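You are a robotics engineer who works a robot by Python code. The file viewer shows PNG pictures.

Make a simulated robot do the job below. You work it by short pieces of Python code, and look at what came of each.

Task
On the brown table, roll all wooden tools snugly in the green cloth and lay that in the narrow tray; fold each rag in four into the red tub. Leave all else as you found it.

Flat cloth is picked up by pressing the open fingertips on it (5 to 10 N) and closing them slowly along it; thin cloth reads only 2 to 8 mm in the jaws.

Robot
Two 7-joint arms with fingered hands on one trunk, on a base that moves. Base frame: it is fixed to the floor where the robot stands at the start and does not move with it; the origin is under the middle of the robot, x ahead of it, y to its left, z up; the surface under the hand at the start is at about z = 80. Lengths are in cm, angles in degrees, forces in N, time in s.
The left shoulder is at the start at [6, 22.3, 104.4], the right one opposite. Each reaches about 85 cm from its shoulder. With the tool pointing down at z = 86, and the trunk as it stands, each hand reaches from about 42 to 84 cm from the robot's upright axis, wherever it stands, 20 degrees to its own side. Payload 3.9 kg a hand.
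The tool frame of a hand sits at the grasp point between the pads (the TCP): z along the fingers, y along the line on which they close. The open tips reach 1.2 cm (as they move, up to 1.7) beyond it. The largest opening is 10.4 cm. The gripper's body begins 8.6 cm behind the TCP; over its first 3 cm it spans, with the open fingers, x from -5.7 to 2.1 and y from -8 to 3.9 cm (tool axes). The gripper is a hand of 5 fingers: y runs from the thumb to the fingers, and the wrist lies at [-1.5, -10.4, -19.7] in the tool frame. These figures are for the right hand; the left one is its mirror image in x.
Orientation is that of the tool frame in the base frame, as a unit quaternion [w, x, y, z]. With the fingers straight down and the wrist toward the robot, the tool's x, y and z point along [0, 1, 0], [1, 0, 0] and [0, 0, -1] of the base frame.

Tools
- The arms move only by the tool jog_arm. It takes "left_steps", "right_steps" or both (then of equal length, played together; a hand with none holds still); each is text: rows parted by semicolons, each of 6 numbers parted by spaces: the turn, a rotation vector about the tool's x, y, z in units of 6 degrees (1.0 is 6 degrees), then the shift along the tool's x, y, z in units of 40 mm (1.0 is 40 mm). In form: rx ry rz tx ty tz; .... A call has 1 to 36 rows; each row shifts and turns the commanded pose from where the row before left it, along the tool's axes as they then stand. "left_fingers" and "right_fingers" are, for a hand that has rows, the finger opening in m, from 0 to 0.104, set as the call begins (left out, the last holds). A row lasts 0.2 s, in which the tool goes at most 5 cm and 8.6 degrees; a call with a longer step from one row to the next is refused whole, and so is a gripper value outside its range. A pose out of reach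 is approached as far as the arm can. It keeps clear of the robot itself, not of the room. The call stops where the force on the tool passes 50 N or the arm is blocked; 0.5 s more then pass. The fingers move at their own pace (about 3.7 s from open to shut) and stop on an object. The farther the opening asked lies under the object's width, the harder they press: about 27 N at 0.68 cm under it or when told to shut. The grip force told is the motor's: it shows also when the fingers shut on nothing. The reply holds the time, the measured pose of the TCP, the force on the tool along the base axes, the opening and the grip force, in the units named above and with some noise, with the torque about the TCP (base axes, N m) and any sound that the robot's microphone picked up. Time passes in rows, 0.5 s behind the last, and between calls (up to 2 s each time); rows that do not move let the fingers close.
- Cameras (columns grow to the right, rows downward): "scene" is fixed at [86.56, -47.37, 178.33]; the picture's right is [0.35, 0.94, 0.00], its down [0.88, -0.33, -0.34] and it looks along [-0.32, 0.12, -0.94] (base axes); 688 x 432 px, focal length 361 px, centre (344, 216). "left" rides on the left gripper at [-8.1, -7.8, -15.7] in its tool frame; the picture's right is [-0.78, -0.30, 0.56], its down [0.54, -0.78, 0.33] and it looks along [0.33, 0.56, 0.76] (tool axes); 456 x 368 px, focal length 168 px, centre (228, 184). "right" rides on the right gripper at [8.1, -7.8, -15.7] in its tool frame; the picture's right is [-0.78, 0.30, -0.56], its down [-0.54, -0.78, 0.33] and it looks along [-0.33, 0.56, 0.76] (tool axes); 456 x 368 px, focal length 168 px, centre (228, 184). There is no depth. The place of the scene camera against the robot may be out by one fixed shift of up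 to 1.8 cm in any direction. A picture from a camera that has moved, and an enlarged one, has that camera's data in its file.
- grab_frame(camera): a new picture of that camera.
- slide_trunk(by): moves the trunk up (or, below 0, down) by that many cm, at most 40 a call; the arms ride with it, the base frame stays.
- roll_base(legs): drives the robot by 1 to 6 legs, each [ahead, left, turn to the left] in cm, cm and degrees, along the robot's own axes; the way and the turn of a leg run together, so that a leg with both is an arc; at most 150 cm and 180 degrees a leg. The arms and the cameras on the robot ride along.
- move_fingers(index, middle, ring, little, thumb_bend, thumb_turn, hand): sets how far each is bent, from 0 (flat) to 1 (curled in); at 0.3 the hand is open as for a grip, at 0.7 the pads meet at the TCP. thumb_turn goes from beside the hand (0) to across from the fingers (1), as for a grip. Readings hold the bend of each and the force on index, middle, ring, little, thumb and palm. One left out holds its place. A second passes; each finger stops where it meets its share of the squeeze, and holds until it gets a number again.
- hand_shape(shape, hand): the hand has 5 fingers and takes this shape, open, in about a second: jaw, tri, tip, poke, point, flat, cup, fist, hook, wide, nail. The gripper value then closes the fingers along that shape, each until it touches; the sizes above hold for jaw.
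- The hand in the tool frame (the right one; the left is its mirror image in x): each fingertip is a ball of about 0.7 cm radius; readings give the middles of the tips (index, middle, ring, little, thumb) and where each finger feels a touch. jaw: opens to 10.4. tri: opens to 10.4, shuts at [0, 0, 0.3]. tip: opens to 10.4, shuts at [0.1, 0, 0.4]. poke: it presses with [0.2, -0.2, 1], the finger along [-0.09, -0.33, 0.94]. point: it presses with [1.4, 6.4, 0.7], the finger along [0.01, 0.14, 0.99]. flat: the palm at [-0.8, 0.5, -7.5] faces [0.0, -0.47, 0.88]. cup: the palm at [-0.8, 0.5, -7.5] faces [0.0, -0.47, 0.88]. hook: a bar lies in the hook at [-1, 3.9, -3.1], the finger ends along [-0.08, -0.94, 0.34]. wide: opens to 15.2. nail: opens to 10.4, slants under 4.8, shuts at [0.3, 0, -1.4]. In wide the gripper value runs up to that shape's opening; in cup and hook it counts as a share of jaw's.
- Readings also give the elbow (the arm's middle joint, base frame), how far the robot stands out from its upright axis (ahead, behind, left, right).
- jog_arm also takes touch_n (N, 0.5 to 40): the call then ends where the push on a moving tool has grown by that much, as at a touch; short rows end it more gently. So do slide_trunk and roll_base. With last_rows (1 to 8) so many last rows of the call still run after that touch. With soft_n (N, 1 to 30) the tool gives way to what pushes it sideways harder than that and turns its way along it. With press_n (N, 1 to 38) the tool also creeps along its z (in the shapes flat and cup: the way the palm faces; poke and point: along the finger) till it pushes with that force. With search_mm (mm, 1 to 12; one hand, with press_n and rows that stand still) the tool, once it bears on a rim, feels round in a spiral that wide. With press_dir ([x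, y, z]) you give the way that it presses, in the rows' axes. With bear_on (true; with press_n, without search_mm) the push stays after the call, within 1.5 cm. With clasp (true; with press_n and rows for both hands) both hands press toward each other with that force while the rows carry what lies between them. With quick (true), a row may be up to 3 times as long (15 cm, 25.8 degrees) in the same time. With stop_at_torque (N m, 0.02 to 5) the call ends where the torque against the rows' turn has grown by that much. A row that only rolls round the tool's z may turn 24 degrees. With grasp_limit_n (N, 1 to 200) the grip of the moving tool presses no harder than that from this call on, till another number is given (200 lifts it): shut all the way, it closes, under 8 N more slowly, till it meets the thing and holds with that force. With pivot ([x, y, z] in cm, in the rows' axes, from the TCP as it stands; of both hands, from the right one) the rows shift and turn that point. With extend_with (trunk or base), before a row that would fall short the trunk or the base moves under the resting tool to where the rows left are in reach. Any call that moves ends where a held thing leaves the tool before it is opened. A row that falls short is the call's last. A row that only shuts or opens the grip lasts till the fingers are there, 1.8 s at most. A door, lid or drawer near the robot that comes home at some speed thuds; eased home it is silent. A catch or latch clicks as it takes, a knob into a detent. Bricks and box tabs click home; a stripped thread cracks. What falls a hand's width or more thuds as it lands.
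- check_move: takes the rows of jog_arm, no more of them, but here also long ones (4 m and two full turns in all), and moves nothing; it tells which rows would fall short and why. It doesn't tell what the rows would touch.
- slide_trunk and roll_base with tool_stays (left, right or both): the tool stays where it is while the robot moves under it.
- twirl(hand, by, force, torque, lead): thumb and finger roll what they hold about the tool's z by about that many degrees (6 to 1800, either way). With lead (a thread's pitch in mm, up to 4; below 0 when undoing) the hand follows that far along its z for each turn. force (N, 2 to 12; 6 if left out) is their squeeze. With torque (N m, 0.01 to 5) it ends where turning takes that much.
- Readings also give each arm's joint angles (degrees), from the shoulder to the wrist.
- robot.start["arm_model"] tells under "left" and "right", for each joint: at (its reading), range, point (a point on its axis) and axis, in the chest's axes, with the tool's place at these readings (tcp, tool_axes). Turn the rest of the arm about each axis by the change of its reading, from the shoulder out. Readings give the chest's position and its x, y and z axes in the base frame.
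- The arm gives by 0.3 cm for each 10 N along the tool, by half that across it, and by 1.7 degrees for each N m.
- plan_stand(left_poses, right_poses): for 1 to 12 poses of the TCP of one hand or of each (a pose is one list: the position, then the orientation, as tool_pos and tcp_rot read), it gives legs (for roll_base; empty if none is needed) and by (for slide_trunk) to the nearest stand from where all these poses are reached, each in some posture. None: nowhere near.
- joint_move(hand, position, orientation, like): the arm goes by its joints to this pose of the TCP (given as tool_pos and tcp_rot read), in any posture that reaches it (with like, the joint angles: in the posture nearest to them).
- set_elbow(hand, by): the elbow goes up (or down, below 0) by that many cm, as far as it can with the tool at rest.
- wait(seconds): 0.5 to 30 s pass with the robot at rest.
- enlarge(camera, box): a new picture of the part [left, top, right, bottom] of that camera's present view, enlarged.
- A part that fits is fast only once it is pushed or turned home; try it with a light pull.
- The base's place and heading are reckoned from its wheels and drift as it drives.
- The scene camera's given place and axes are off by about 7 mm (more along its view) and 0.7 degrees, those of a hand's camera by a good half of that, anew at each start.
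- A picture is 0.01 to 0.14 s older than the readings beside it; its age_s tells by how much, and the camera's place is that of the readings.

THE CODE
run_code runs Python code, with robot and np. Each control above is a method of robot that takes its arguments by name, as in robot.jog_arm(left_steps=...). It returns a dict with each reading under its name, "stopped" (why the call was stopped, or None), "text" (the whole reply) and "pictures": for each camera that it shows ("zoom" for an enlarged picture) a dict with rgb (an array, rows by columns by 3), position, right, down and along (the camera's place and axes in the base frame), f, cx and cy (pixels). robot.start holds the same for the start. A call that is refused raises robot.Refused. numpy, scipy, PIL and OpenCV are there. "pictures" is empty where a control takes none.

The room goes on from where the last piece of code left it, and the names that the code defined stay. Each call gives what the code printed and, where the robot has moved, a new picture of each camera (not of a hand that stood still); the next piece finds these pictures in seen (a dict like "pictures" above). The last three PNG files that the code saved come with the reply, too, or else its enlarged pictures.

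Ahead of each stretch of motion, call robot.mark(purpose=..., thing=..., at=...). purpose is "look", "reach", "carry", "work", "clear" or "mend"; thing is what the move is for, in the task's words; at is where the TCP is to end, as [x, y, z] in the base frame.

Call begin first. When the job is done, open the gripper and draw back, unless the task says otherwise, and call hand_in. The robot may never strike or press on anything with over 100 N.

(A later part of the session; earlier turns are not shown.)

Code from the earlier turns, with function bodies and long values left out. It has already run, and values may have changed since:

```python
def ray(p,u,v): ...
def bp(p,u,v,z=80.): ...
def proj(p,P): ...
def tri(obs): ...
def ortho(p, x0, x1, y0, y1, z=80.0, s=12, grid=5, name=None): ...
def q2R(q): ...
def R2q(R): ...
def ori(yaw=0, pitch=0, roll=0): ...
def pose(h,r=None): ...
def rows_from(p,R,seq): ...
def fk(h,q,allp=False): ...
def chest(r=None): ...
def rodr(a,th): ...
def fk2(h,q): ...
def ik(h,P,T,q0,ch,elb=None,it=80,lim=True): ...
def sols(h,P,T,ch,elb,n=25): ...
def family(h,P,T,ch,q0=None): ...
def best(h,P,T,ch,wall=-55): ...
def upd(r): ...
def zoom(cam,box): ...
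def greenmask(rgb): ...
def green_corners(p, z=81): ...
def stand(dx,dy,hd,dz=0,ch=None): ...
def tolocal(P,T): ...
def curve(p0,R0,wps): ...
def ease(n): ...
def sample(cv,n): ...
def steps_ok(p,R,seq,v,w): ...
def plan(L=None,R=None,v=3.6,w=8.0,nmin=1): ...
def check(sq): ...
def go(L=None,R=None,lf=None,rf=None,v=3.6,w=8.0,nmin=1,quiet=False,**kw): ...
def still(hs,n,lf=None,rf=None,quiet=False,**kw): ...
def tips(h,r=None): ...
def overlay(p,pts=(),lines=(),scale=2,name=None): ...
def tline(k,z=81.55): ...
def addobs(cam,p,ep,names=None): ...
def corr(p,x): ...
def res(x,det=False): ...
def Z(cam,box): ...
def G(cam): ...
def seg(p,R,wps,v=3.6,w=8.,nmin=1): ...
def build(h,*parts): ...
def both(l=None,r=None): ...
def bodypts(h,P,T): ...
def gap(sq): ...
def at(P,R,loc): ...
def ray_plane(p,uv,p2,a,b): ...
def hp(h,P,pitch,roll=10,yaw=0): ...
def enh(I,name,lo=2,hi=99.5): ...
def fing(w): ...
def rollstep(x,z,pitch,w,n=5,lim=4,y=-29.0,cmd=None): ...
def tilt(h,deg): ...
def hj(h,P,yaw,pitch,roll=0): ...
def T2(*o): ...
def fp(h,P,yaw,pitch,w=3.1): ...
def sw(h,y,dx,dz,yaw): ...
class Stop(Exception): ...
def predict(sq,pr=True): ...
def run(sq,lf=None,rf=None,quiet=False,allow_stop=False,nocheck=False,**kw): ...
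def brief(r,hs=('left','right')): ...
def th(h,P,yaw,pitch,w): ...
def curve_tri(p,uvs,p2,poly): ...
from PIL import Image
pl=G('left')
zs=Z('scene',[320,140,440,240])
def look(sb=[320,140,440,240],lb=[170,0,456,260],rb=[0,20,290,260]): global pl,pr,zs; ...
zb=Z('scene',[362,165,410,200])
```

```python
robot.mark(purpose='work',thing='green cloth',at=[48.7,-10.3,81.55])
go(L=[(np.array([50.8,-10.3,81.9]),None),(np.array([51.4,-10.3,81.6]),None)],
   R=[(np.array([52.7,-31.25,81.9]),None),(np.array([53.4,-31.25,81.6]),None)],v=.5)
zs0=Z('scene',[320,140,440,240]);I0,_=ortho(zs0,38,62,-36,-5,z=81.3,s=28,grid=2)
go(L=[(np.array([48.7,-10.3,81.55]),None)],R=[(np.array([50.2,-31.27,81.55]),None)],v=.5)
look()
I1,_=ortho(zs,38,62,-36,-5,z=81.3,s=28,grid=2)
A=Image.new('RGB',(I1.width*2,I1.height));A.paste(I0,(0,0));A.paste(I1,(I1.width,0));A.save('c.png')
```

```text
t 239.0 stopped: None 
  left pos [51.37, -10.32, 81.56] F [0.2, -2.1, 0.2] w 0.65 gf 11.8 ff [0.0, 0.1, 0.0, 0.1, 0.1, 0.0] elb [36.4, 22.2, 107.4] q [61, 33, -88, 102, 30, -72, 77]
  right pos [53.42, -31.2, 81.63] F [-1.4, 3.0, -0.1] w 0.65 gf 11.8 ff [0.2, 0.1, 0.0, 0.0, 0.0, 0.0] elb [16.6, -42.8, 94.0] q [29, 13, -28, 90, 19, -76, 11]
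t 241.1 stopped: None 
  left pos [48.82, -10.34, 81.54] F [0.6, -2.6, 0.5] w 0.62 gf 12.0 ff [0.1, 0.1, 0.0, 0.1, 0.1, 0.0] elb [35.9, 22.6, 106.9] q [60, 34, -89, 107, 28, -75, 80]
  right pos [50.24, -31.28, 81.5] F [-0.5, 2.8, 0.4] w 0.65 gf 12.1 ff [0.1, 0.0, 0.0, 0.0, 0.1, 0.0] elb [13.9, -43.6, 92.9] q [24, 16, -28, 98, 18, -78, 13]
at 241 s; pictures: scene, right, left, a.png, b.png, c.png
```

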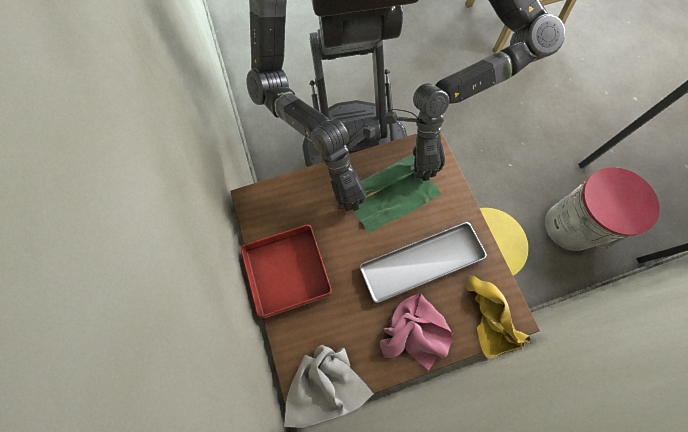

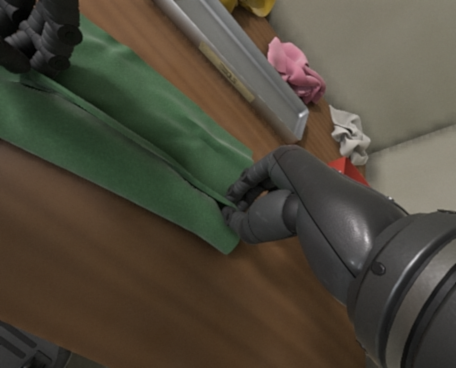

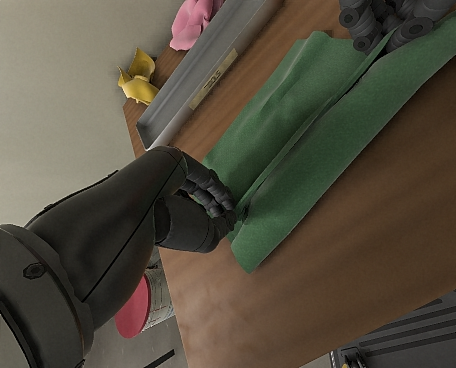

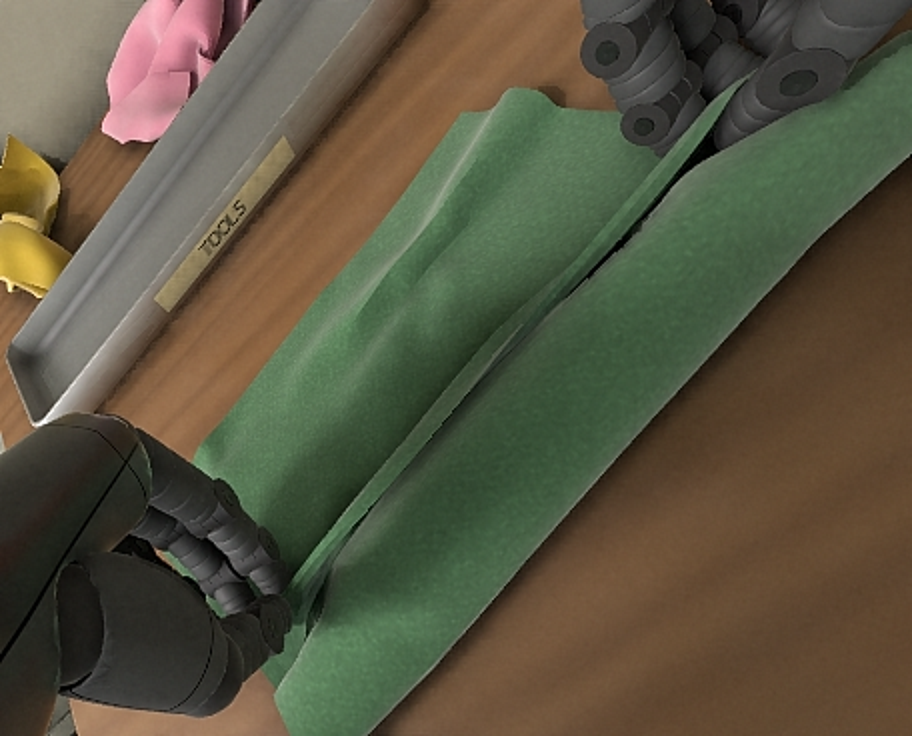

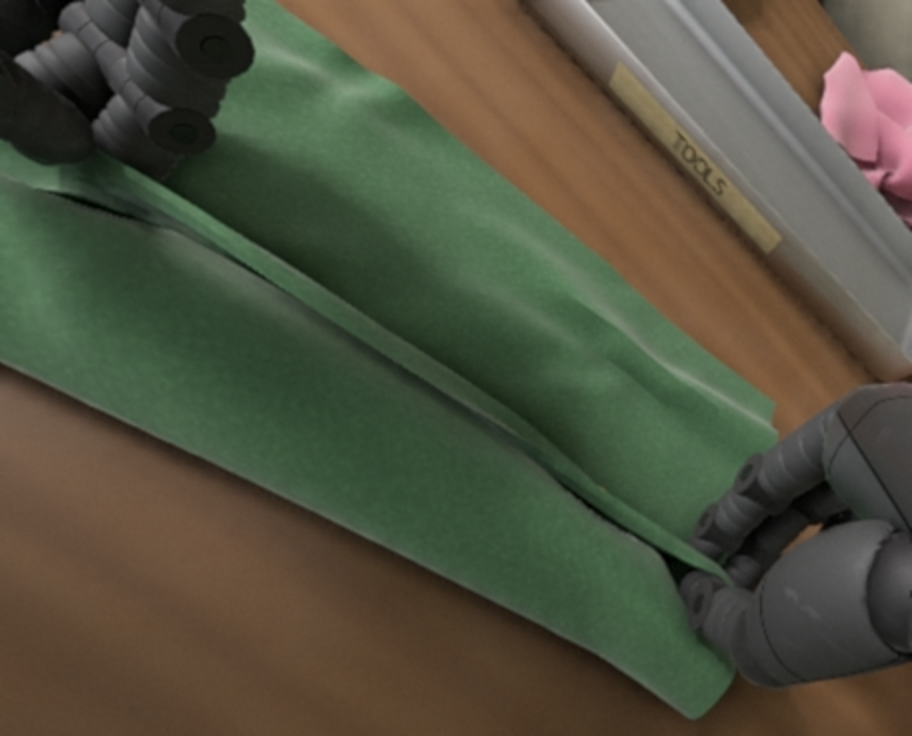

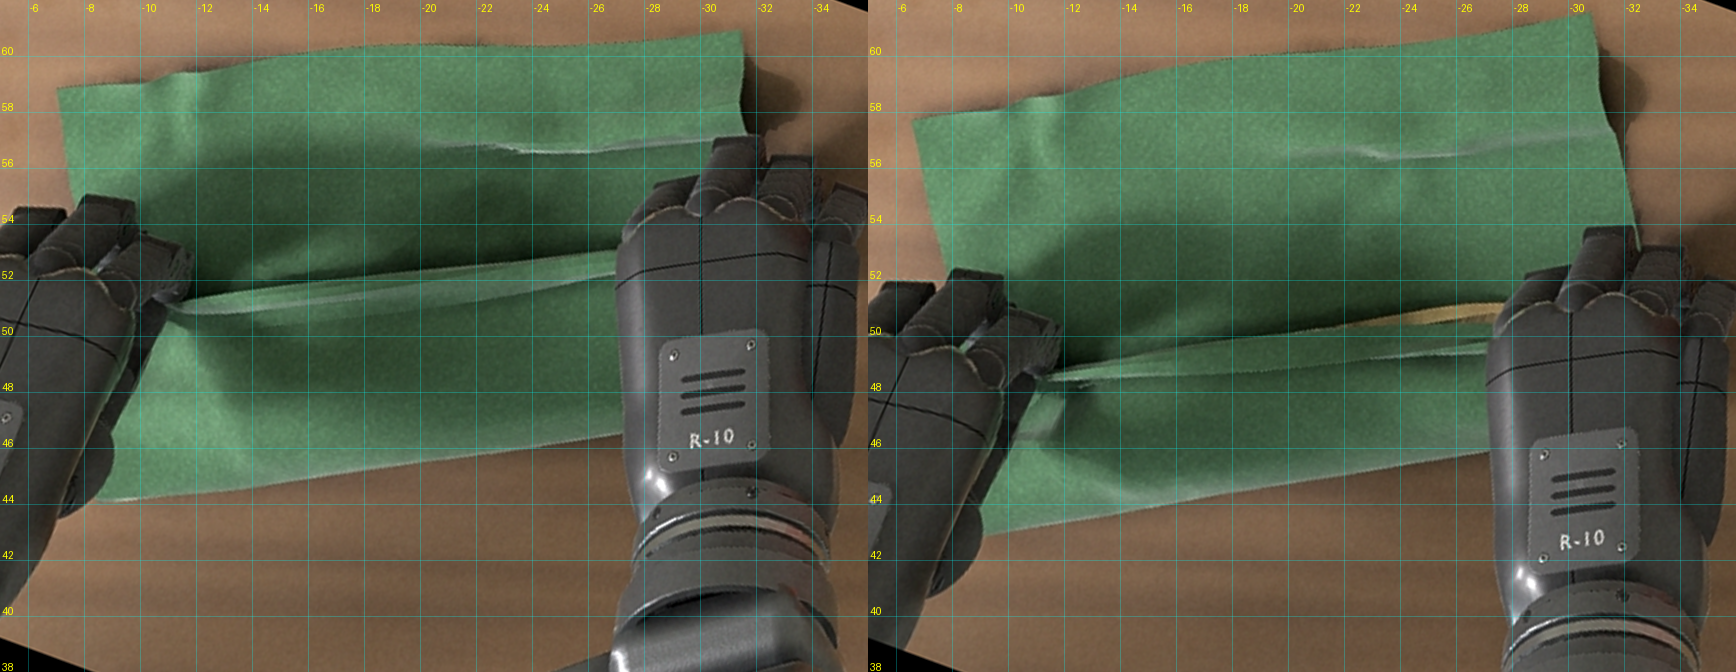

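```python
pL=pose('left')[0];pR=pose('right')[0]
robot.mark(purpose='reach',thing='green cloth',at=[47.9,-21.5,85.5])
l=build('left',([(pL+[.5,0,0],None)],dict(nmin=3)),1,([(pL+[.8,.3,3.0],None),(np.array([54,-6,87.5]),ori(-20,-2,0))],dict(nmin=9)))
r=build('right',([(pR+[.5,0,0],None)],dict(nmin=3)),1,([(pR+[.8,-.2,3.0],None),(np.array([49.5,-27,86.3]),None),(np.array([48.0,-21.5,85.8]),ori(9,-1,0))],dict(nmin=9)))
sq=both(l,r);print(gap(sq));predict(sq)
run({h:s[:7] for h,s in sq.items()},lf=1.9,rf=1.9,quiet=True)
run({h:s[7:] for h,s in sq.items()},lf=4.0,rf=6.8)
look(lb=[200,60,456,368],rb=[60,100,330,340])
```

```text
(np.float64(0.2), 9)
left n 13 err 0.0 margin 34.0 elb ymin 22.6 end [ 67.  43. -86. 107.  39. -66.  63.] [ 36.  27. 111.]
right n 13 err 0.0 margin 28.0 elb ymin -43.7 end [ 25.   8. -36. 106.   9. -86.  21.] [ 15. -39.  92.]
t 245.4 stopped: None 
  left pos [53.98, -6.08, 87.47] F [0.3, 0.2, 0.3] w 4.02 gf 0.1 ff [0.0, 0.0, 0.0, 0.0, 0.1, 0.0] elb [35.6, 27.2, 111.5] q [68, 43, -86, 108, 39, -65, 64]
  right pos [48.0, -21.45, 85.82] F [-0.7, -0.2, -0.3] w 6.78 gf 0.1 ff [0.0, 0.0, 0.0, 0.0, 0.0, 0.1] elb [16.6, -41.8, 93.6] q [29, 12, -42, 106, 13, -86, 28]
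at 245 s; pictures: scene, right, left, a.png, b.png, c.png
```

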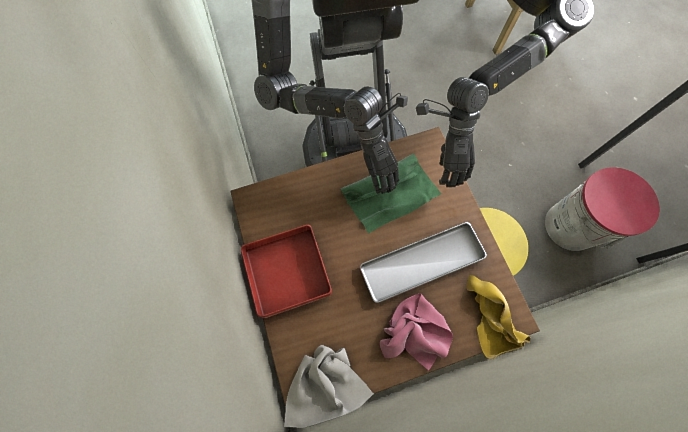

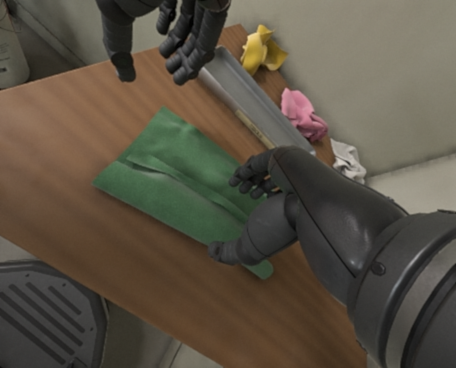

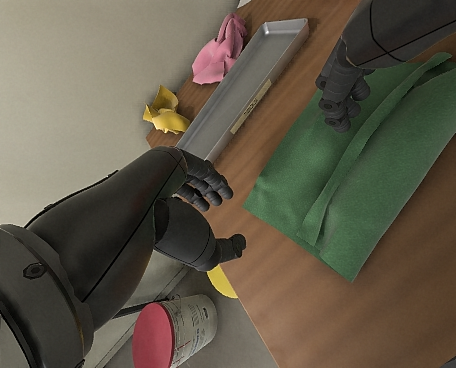

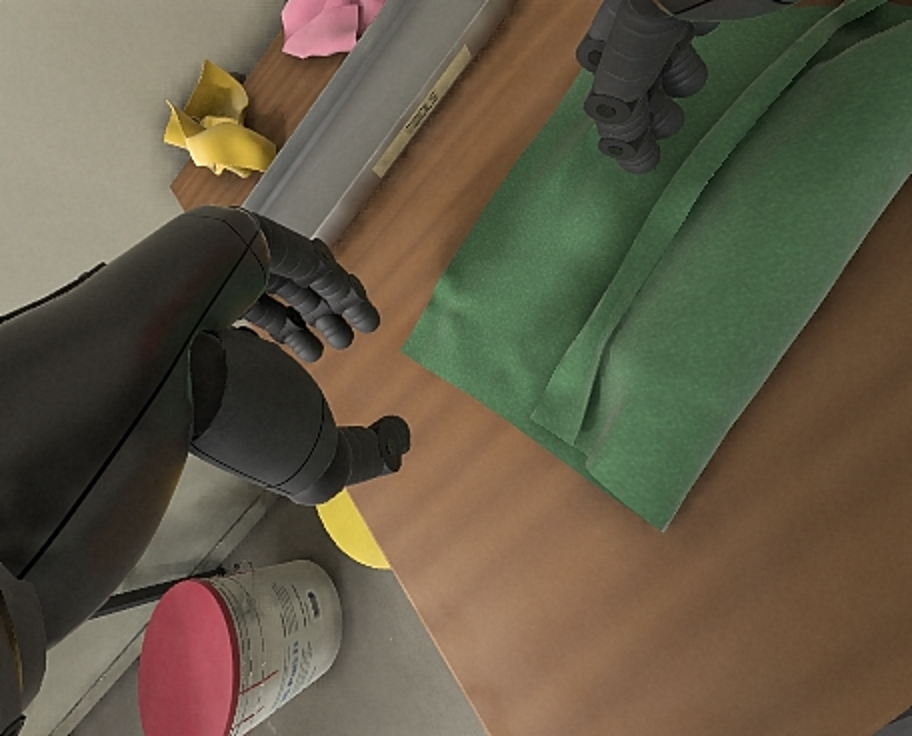

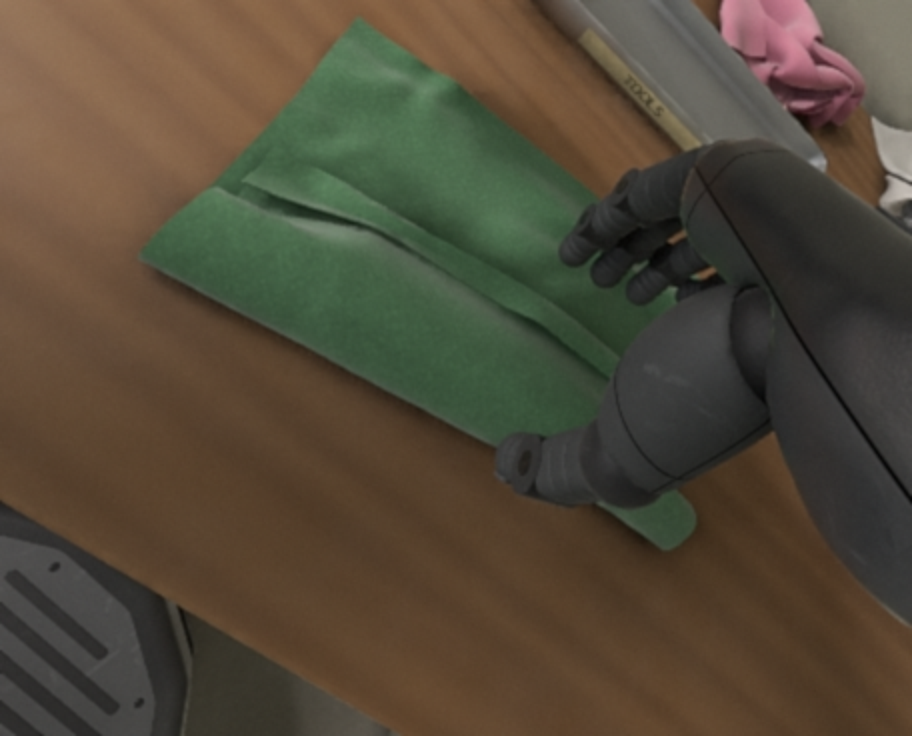

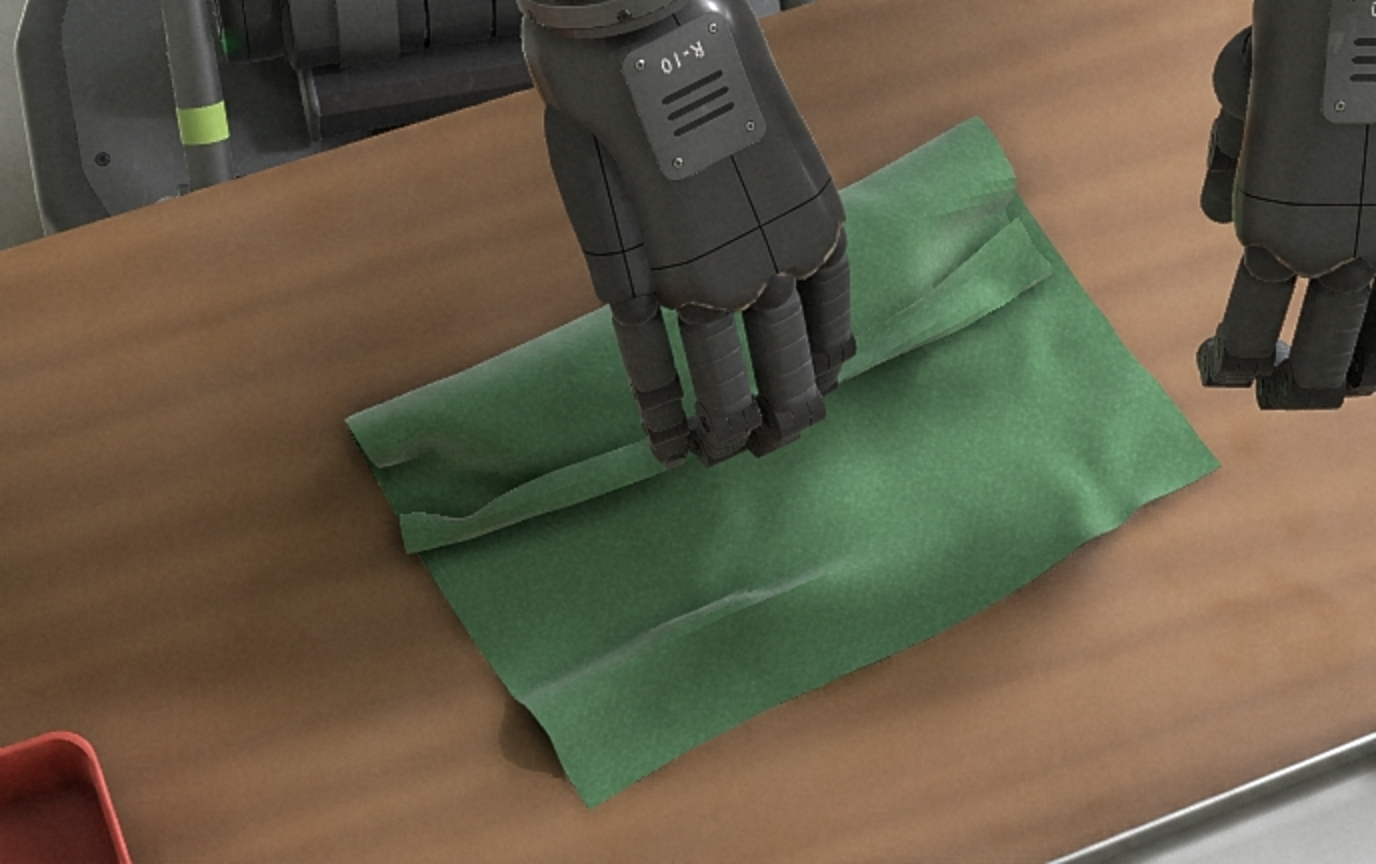

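```python
I1,_=ortho(zs,40,64,-36,-5,z=81.2,s=28,grid=2);I2,_=ortho(pl,40,64,-36,-5,z=81.2,s=28,grid=2)
A=Image.new('RGB',(I1.width*2,I1.height));A.paste(I1,(0,0));A.paste(I2,(I1.width,0));A.save('a.png')
print('fold L corner',T2((pl,531,416),(zs,1052,272)),'lip L corner',T2((pl,575,445),(zs,1019,218)),'crease L',T2((pl,665,530),(zs,977,117)),'far L',T2((pl,403,350),(zs,1220,466)))
print('fold',curve_tri(pl,[(560,365),(600,300),(640,230),(690,150),(760,70),(840,8)],zs,[(1052,272),(950,332),(840,383),(660,478),(540,517),(408,553)]))
print('lip',curve_tri(pl,[(595,385),(625,315),(660,260),(720,170),(800,75)],zs,[(1019,218),(930,290),(860,345),(640,442),(530,482),(465,516),(400,513)]))
z5=Z('left',[320,150,420,290]);overlay(z5,name='b.png')
print(tips('right'))
```

```text
fold L corner ([49.17, -8.93, 81.34], [0.01, 0.01]) lip L corner ([47.0, -9.31, 81.65], [0.05, 0.05]) crease L ([42.99, -9.19, 81.88], [0.08, 0.08]) far L ([57.45, -6.37, 80.57], [0.06, 0.06])
fold [([49.77, -11.75, 81.32], np.float64(0.7)), ([50.37, -15.35, 81.58], np.float64(0.2)), ([51.0, -18.93, 82.16], np.float64(0.5)), ([51.73, -23.17, 82.24], np.float64(0.1)), ([51.84, -27.7, 82.08], np.float64(0.1)), ([51.3, -31.86, 81.26], np.float64(0.3))]
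lip [([48.02, -11.99, 81.7], np.float64(0.5)), ([49.16, -15.41, 81.36], np.float64(0.3)), ([49.65, -18.36, 81.44], np.float64(0.8)), ([50.26, -22.94, 81.86], np.float64(0.9)), ([50.46, -27.94, 81.9], np.float64(0.4))]
[[ 51.93112553 -20.19870444  85.3405091 ]
 [ 52.19207603 -21.84817616  85.31934615]
 [ 52.51931418 -23.60884969  85.59691404]
 [ 52.89571542 -25.03853313  87.00241302]
 [ 43.81729461 -22.11300666  85.6939137 ]]
at 245 s; pictures: a.png, b.png
```

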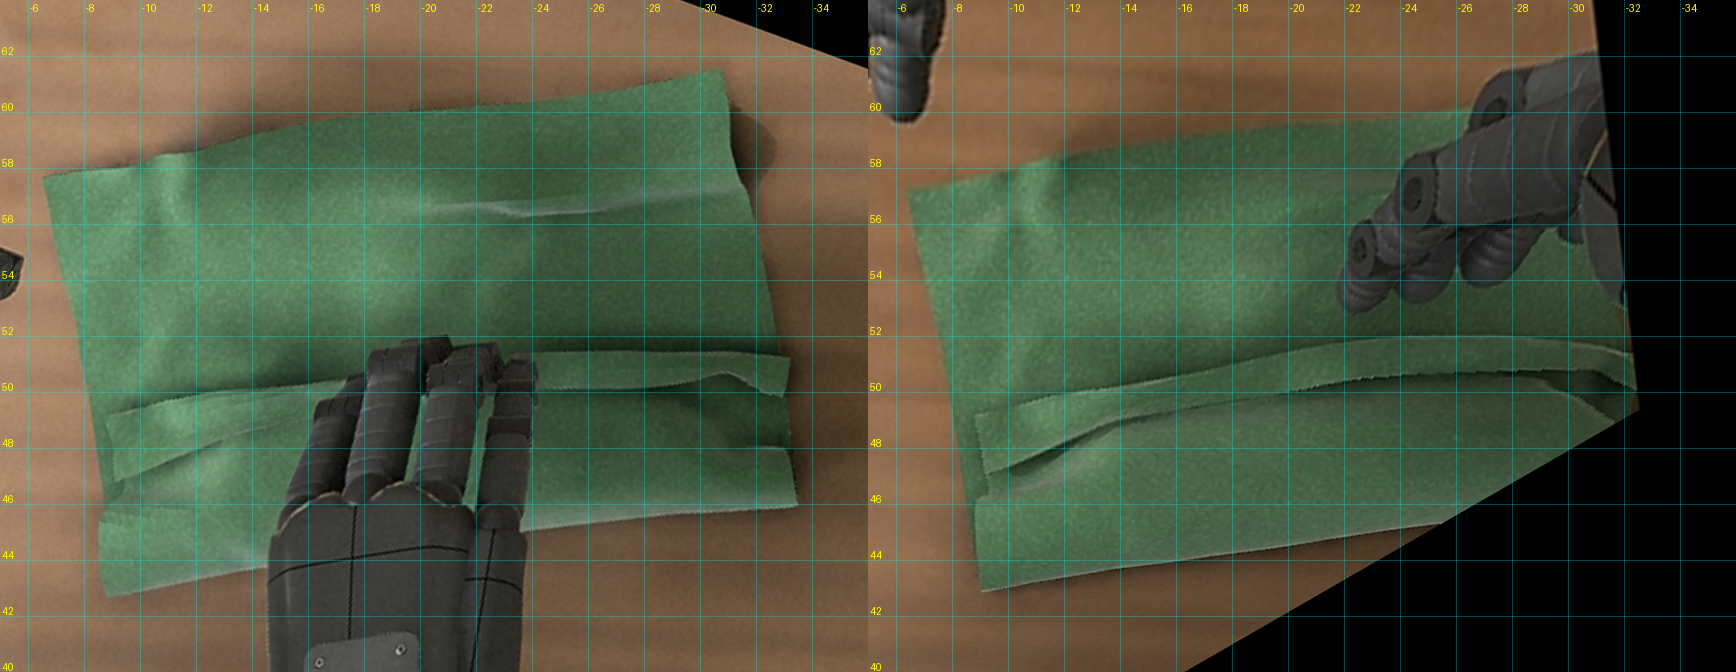

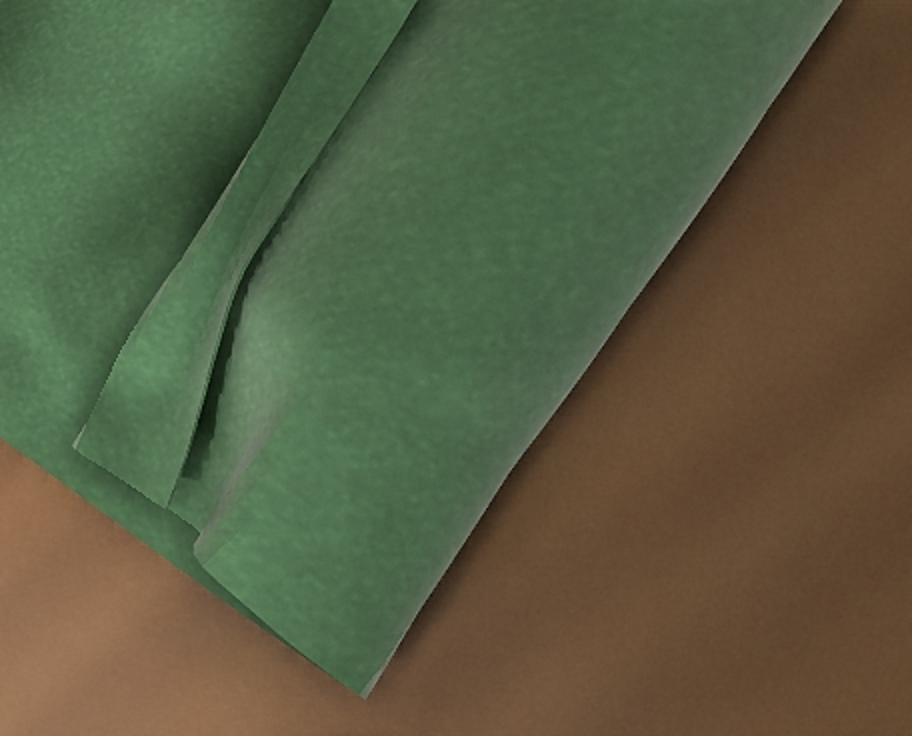

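```python
robot.mark(purpose='work',thing='green cloth with the wooden tools',at=[47.9,-21.5,81.3])
go(R=[(np.array([47.9,-21.5,83.8]),ori(8,2,0)),(np.array([47.9,-21.5,81.35]),None)],rf=7.3,v=1.0)
print(tips('right'))
still(['right'],8,rf=3.7,grasp_limit_n=6)
print(tips('right'))
look(lb=[200,0,456,300],rb=[60,100,330,340])
```

```text
t 247.1 stopped: None 
  right pos [47.95, -21.46, 81.36] F [-0.7, 0.2, -0.4] w 7.32 gf 0.1 ff [0.1, 0.0, 0.1, 0.0, 0.0, 0.0] elb [13.6, -42.1, 92.2] q [23, 14, -44, 104, 7, -75, 30]
[[ 52.08507005 -20.22864885  81.05280294]
 [ 52.37490323 -21.85389579  81.15609434]
 [ 52.70834303 -23.53344408  81.36111984]
 [ 52.9159054  -25.09923356  82.85250213]
 [ 43.55947182 -22.11218994  80.78832652]]
t 250.0 stopped: None 
  right pos [47.97, -21.46, 81.66] F [-1.3, -0.4, 5.1] w 4.02 gf 5.1 ff [0.1, 0.2, 0.0, 0.0, 0.2, 0.0] elb [13.6, -42.1, 92.3] q [23, 14, -44, 104, 7, -75, 30]
[[ 50.47460581 -20.49974524  81.37528873]
 [ 50.69246801 -22.18598461  81.31501556]
 [ 50.56706991 -23.80062226  81.6492618 ]
 [ 50.78833452 -25.34399515  82.96164212]
 [ 44.84954224 -21.91407236  81.23767113]]
at 250 s; pictures: scene, right, a.png, b.png, c.png
```

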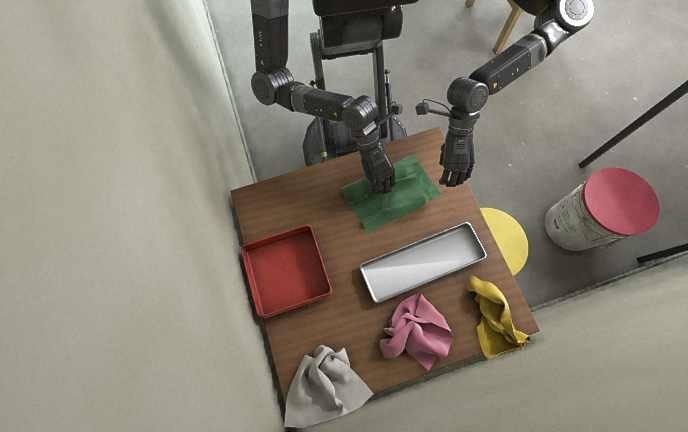

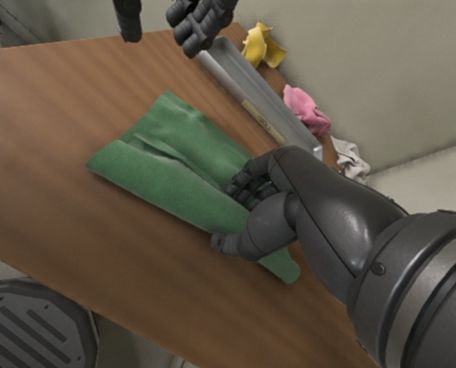

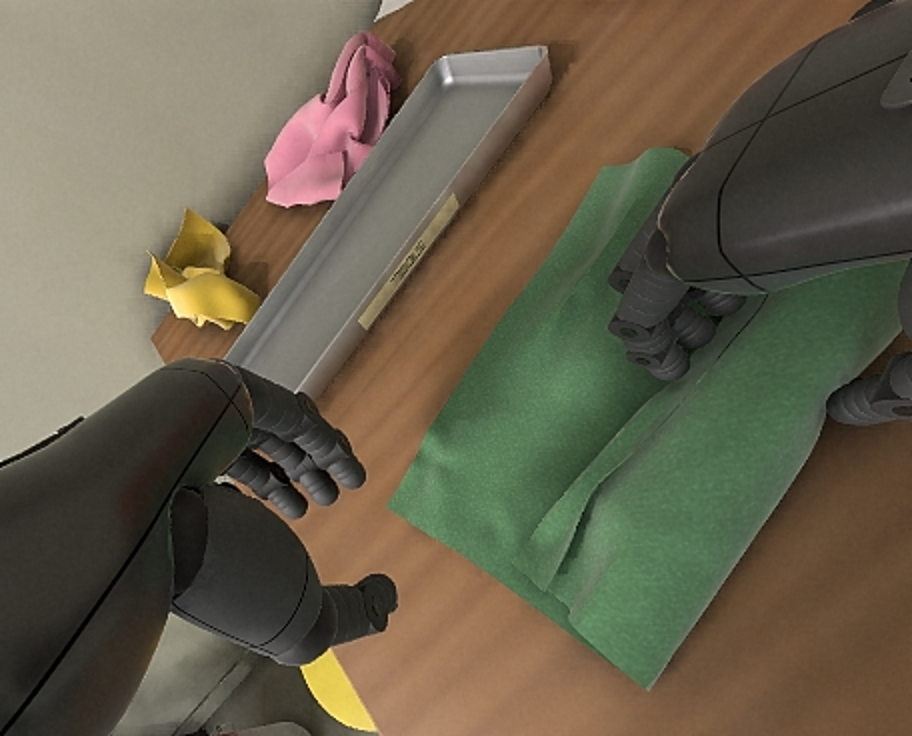

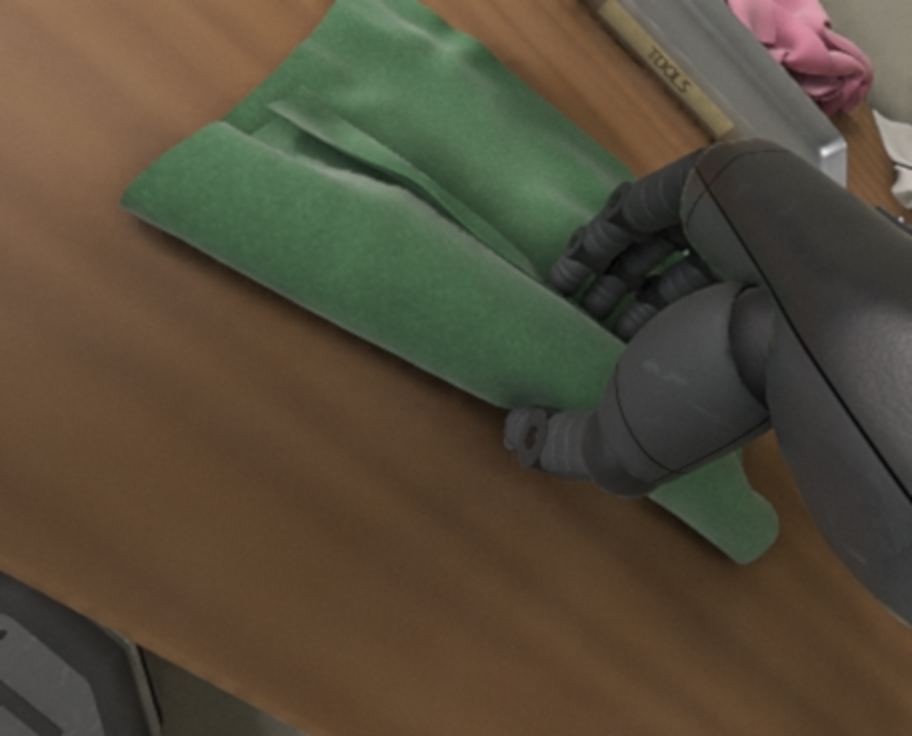

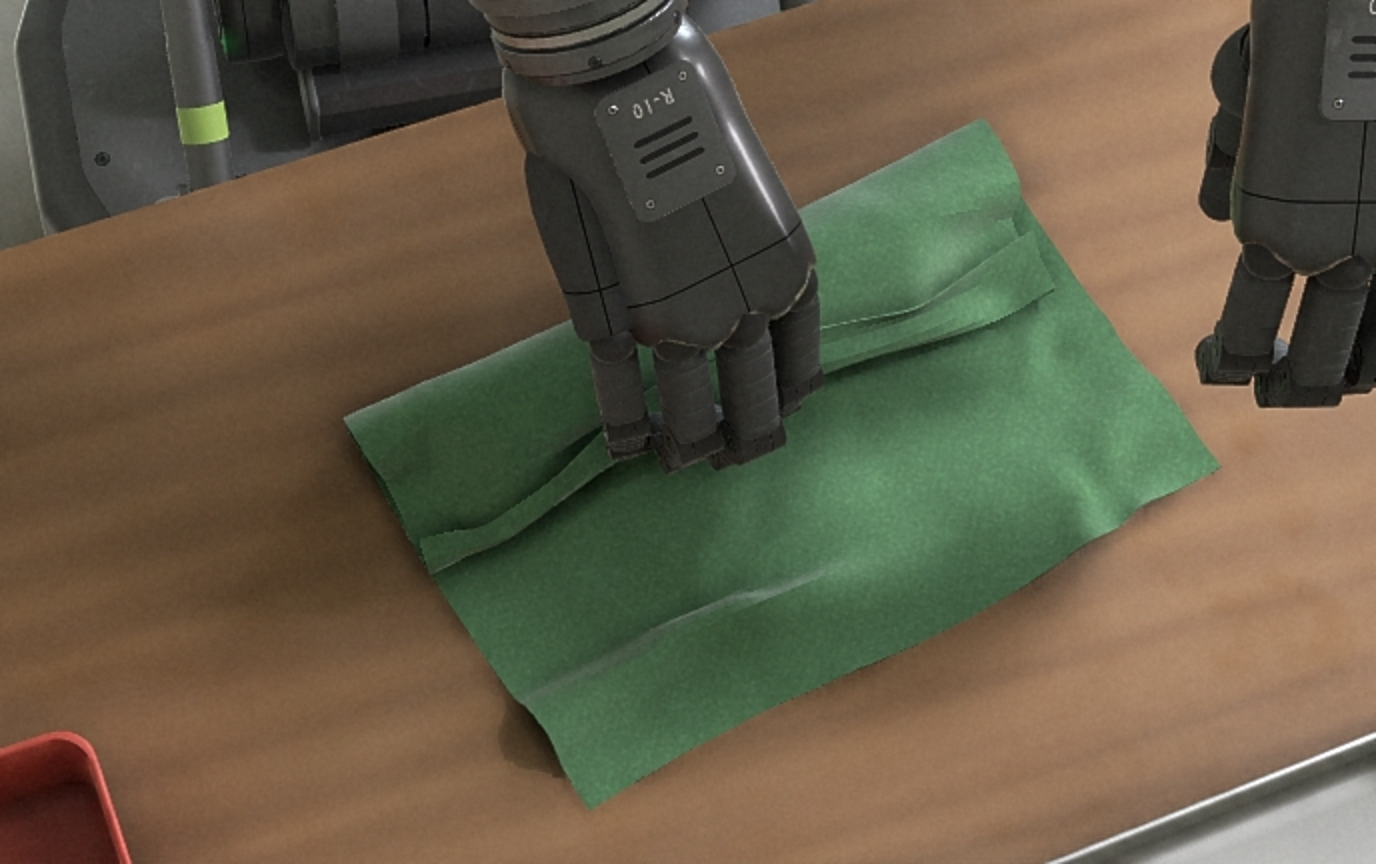

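```python
print([bp(zs,u/2,v/2,80.3).round(1) for u,v in [(1220,466),(1140,508),(1090,540),(1020,590),(900,652),(790,700),(680,755),(590,806)]])
print([bp(pl,u/2,v/2,80.3).round(1) for u,v in [(388,507),(425,440),(470,368),(520,295),(565,230),(600,168)]])
print(curve_tri(pl,[(425,440),(470,368),(520,295),(565,230),(600,168)],zs,[(1220,466),(1140,508),(1090,540),(1020,590),(900,652),(790,700),(680,755),(590,806)]))
def idx(h,P,yaw,pitch,w,roll=0):
    R=ori(yaw,pitch,roll);return (at(P,R,[-.65 if h=='left' else .65,w/2+.65,.45]),R)
for yl,yr in ((-10,28),(-14,24),(-16,26)):
    Lp=idx('left',[59.0,-11.3,80.8],yl,0,2.9);Rp=idx('right',[60.9,-25.6,80.8],yr,0,2.9)
    print(Lp[0].round(1),Rp[0].round(1),gap({'left':[Lp],'right':[Rp]}))
    Le=hj('left',[43.5,-13,83],yl,35);Re=hj('right',[45.5,-28.3,83],yr,35)
    print(gap({'left':[Le],'right':[Re]}))
    sq=plan(L=[Lp,Le],R=[Rp,Re]);predict(sq)
```

```text
[array([57.4, -6.2, 80.3]), array([57.8, -9.4, 80.3]), array([ 58.3, -11.4,  80.3]), array([ 59.1, -14.4,  80.3]), array([ 59.8, -19. ,  80.3]), array([ 60.1, -23.1,  80.3]), array([ 60.6, -27.2,  80.3]), array([ 61.2, -30.6,  80.3])]
[array([57.6, -6.3, 80.3]), array([ 58.7, -11. ,  80.3]), array([ 59.5, -16.3,  80.3]), array([ 60.2, -21.7,  80.3]), array([ 60.7, -26.3,  80.3]), array([ 61.6, -30.6,  80.3])]
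[([58.33, -11.01, 80.84], np.float64(0.2)), ([59.44, -16.24, 80.46], np.float64(0.4)), ([60.01, -21.56, 80.52], np.float64(0.8)), ([60.5, -26.19, 80.54], np.float64(0.6)), ([61.22, -30.19, 80.82], np.float64(0.5))]
[ 57.  -10.3  81.2] [ 59.4 -27.2  81.2] (np.float64(2.4), 0)
(np.float64(0.7), 0)
left n 12 err 0.0 margin 15.0 elb ymin 18.7 end [  47.   25. -103.  115.  -30. -100.   96.] [ 32.  19. 100.]
right n 12 err 0.0 margin 28.0 elb ymin -48.5 end [  1.  29. -32. 116.   4. -31.   6.] [  0. -48.  92.]
[ 57.1 -10.2  81.2] [ 59.2 -27.   81.2] (np.float64(2.4), 0)
(np.float64(0.6), 0)
left n 12 err 0.0 margin 19.0 elb ymin 19.6 end [  46.   26. -102.  116.  -31.  -96.   92.] [ 32.  20. 100.]
right n 12 err 0.0 margin 28.0 elb ymin -47.7 end [ -0.  28. -31. 116.  -2. -31.  12.] [ -0. -47.  92.]
[ 57.2 -10.1  81.2] [ 59.3 -27.1  81.2] (np.float64(3.2), 0)
(np.float64(1.3), 0)
left n 12 err 0.0 margin 20.0 elb ymin 20.0 end [  46.   27. -102.  116.  -31.  -95.   90.] [ 32.  20. 100.]
right n 12 err 0.0 margin 28.0 elb ymin -48.1 end [  0.  29. -31. 116.   1. -31.   9.] [  0. -48.  92.]
at 250 s; pictures: none, as the robot has not moved
```

```python
pR=pose('right')[0]
robot.mark(purpose='reach',thing='green cloth',at=[59.2,-27.0,81.5])
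Lp=idx('left',[58.95,-11.3,81.15],-14,0,2.9);Rp=idx('right',[61.15,-25.8,81.15],24,0,2.9)
r=build('right',([(pR+[-.5,0,.2],None)],dict(nmin=2)),([(pR+[-.4,0,3.6],None),(np.array([53,-25,86.]),ori(18,1,0)),(Rp[0]+[0,0,2.2],Rp[1]),Rp],dict(v=2.2)))
n=len(r)
l=build('left',6,([(Lp[0]+[-.3,.6,2.5],Lp[1]),Lp],dict(nmin=n-6)))
sq=both(l,r);print(n,gap(sq));predict(sq)
run({h:s[:6] for h,s in sq.items()},rf=5.2,lf=2.9,quiet=True)
run({h:s[6:] for h,s in sq.items()},rf=2.9)
look(lb=[170,20,456,330],rb=[0,60,330,368])
```

```text
15 (np.float64(2.5), 9)
left n 15 err 0.0 margin 36.0 elb ymin 21.6 end [ 63.  32. -87.  93.  30. -63.  71.] [ 37.  22. 108.]
right n 15 err 0.0 margin 34.0 elb ymin -44.4 end [ 42.  13. -39.  72.  35. -62.  -2.] [ 22. -43.  98.]
t 254.7 stopped: None 
  left pos [57.02, -10.04, 81.61] F [0.2, 0.5, 0.5] w 2.89 gf 0.1 ff [0.0, 0.0, 0.1, 0.0, 0.1, 0.1] elb [36.7, 21.61, 107.6] q [62, 32, -86, 94, 30, -64, 70]
  right pos [59.52, -27.2, 81.62] F [-1.2, 0.7, 0.1] w 2.83 gf 0.1 ff [0.1, 0.0, 0.1, 0.0, 0.0, 0.1] elb [22.1, -43.1, 97.9] q [42, 13, -39, 73, 35, -63, -3]
at 255 s; pictures: scene, right, left, a.png, b.png, c.png
```

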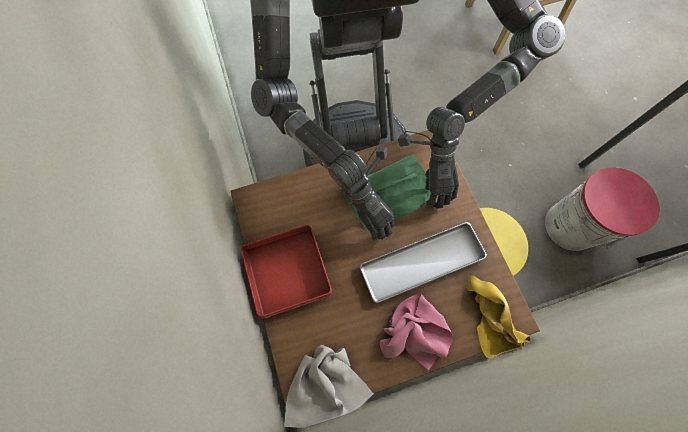

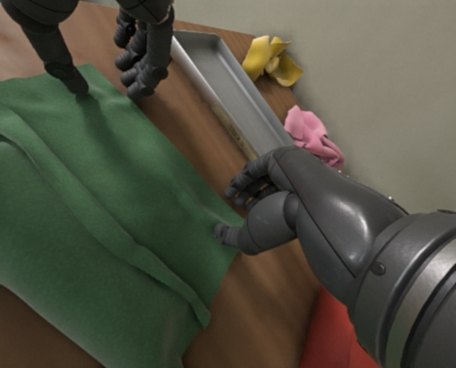

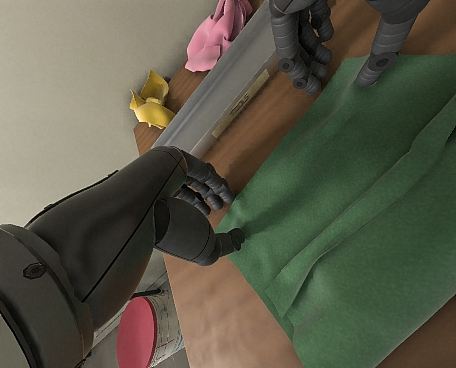

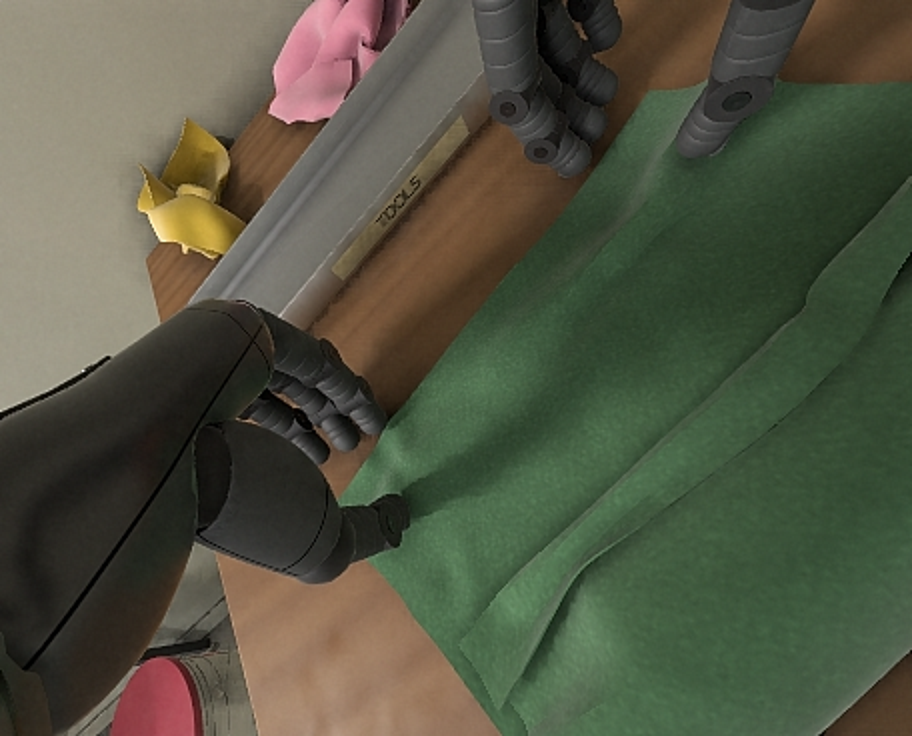

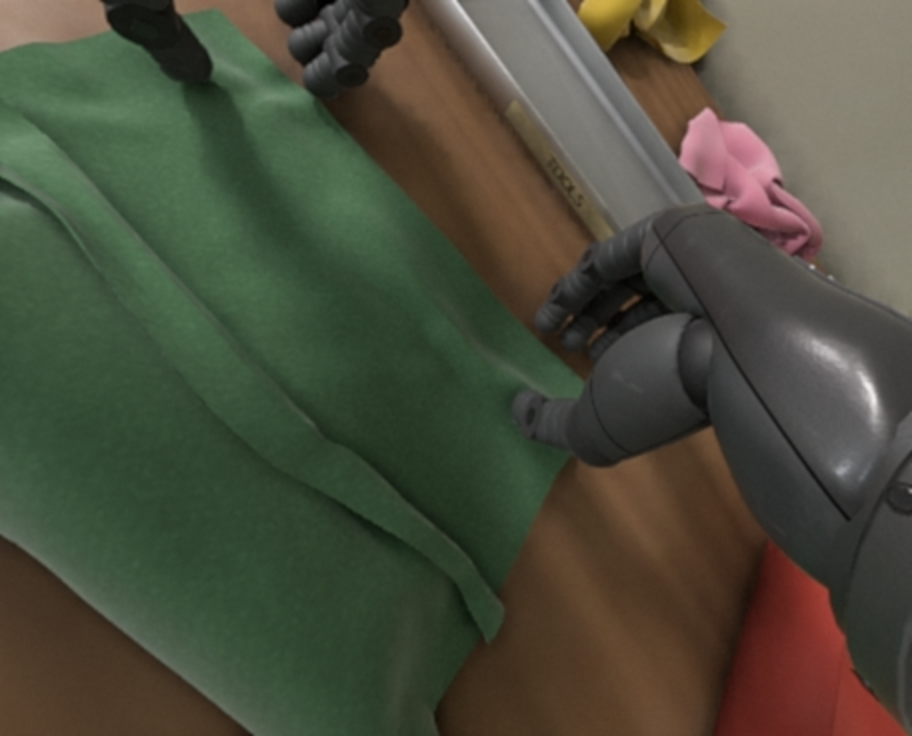

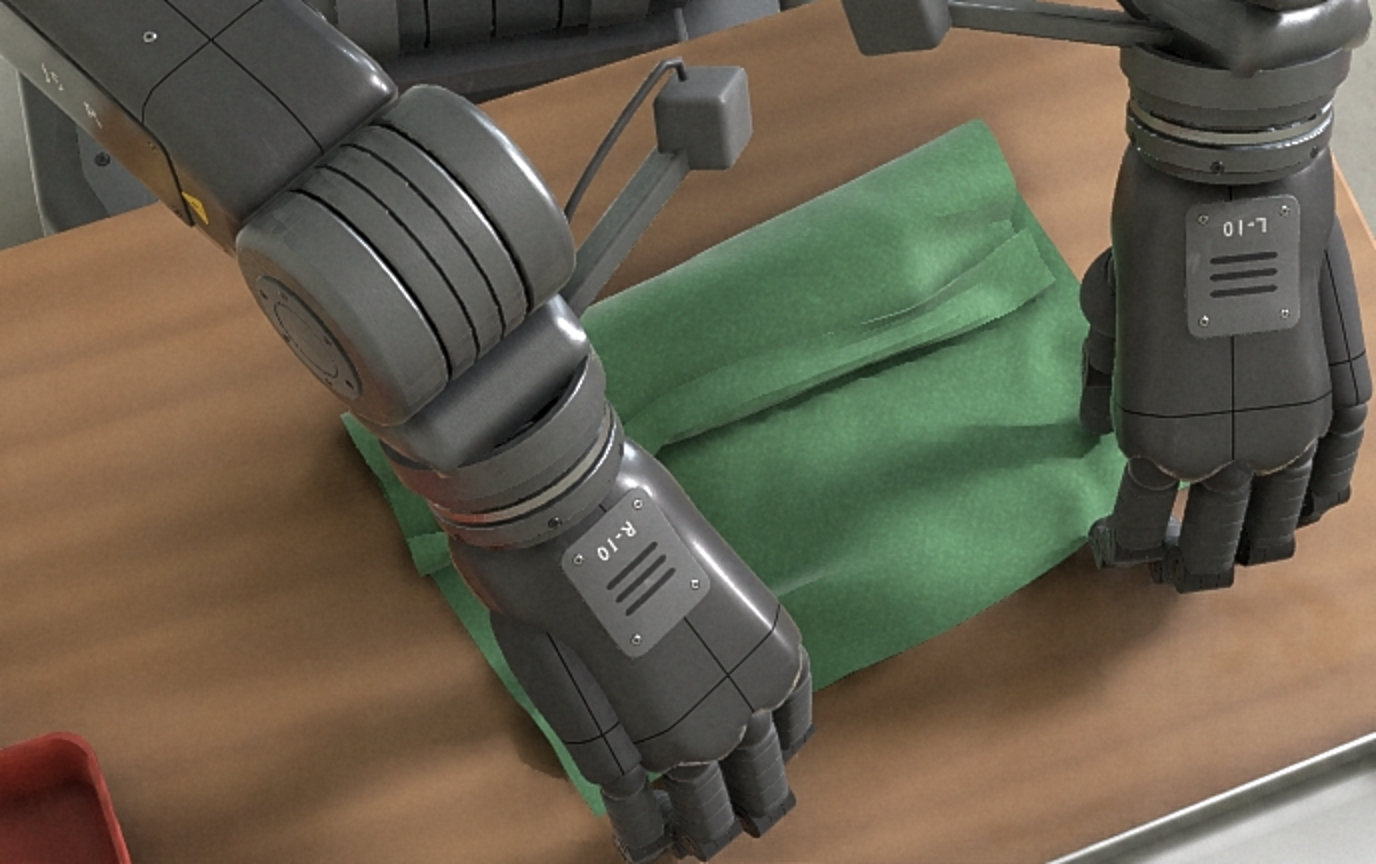

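```python
robot.mark(purpose='work',thing='green cloth',at=[57,-10,81.2])
still(['left','right'],4,press_n=6)
print(tips('left')[[0,1,4]].round(2),tips('right')[[0,1,4]].round(2))
still(['left','right'],9,lf=0,rf=0,press_n=6,grasp_limit_n=7.5)
pL=pose('left')[0];pR=pose('right')[0]
go(L=[(pL+[-.4,-.15,1.6],None),(pL+[-1.3,-.4,3.2],None)],R=[(pR+[-.4,0,1.6],None),(pR+[-1.3,0,3.2],None)],v=.8,lf=0,rf=0,grasp_limit_n=12)
look(lb=[170,20,456,330],rb=[0,60,330,368])
```

```text
t 255.8 stopped: None 
  left pos [57.08, -10.11, 81.2] F [-0.6, 0.5, 7.5] w 2.92 gf 0.0 ff [2.9, 0.0, 0.1, 0.0, 2.5, 0.0] elb [36.6, 21.5, 107.3] q [62, 32, -86, 93, 29, -63, 70]
  right pos [59.51, -27.2, 81.21] F [-1.7, -0.8, 6.6] w 2.86 gf 0.0 ff [0.0, 0.0, 0.0, 0.1, 3.9, 0.1] elb [22.1, -42.9, 97.9] q [42, 12, -39, 72, 35, -62, -3]
[[ 59.04 -11.17  80.79]
 [ 59.42  -9.62  80.86]
 [ 54.98  -9.59  80.93]] [[ 61.23 -25.76  80.88]
 [ 61.88 -27.4   80.87]
 [ 57.49 -28.12  80.96]]
t 259.6 stopped: None 
  left pos [57.07, -10.16, 81.22] F [-0.9, -0.1, 6.9] w 0.0 gf 7.7 ff [0.1, 1.2, 0.0, 0.0, 0.0, 0.1] elb [36.6, 21.4, 107.3] q [62, 32, -86, 92, 29, -63, 70]
  right pos [59.52, -27.21, 81.24] F [-1.0, 0.5, 6.1] w 0.0 gf 7.1 ff [0.0, 0.1, 0.1, 0.0, 0.1, 0.0] elb [22.1, -43.0, 97.9] q [41, 12, -39, 72, 35, -62, -3]
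t 261.3 stopped: None 
  left pos [55.82, -10.47, 84.03] F [0.7, 0.5, 0.0] w 0.0 gf 2.6 ff [0.0, 0.1, 0.0, 0.1, 0.0, 0.0] elb [36.8, 22.0, 108.2] q [63, 33, -85, 98, 31, -68, 71]
  right pos [58.19, -27.19, 84.09] F [-0.9, 0.2, -0.3] w 0.0 gf 2.9 ff [0.1, 0.1, 0.0, 0.1, 0.0, 0.0] elb [21.6, -44.1, 97.9] q [41, 14, -38, 80, 35, -67, 0]
at 261 s; pictures: scene, right, left, a.png, b.png, c.png
```

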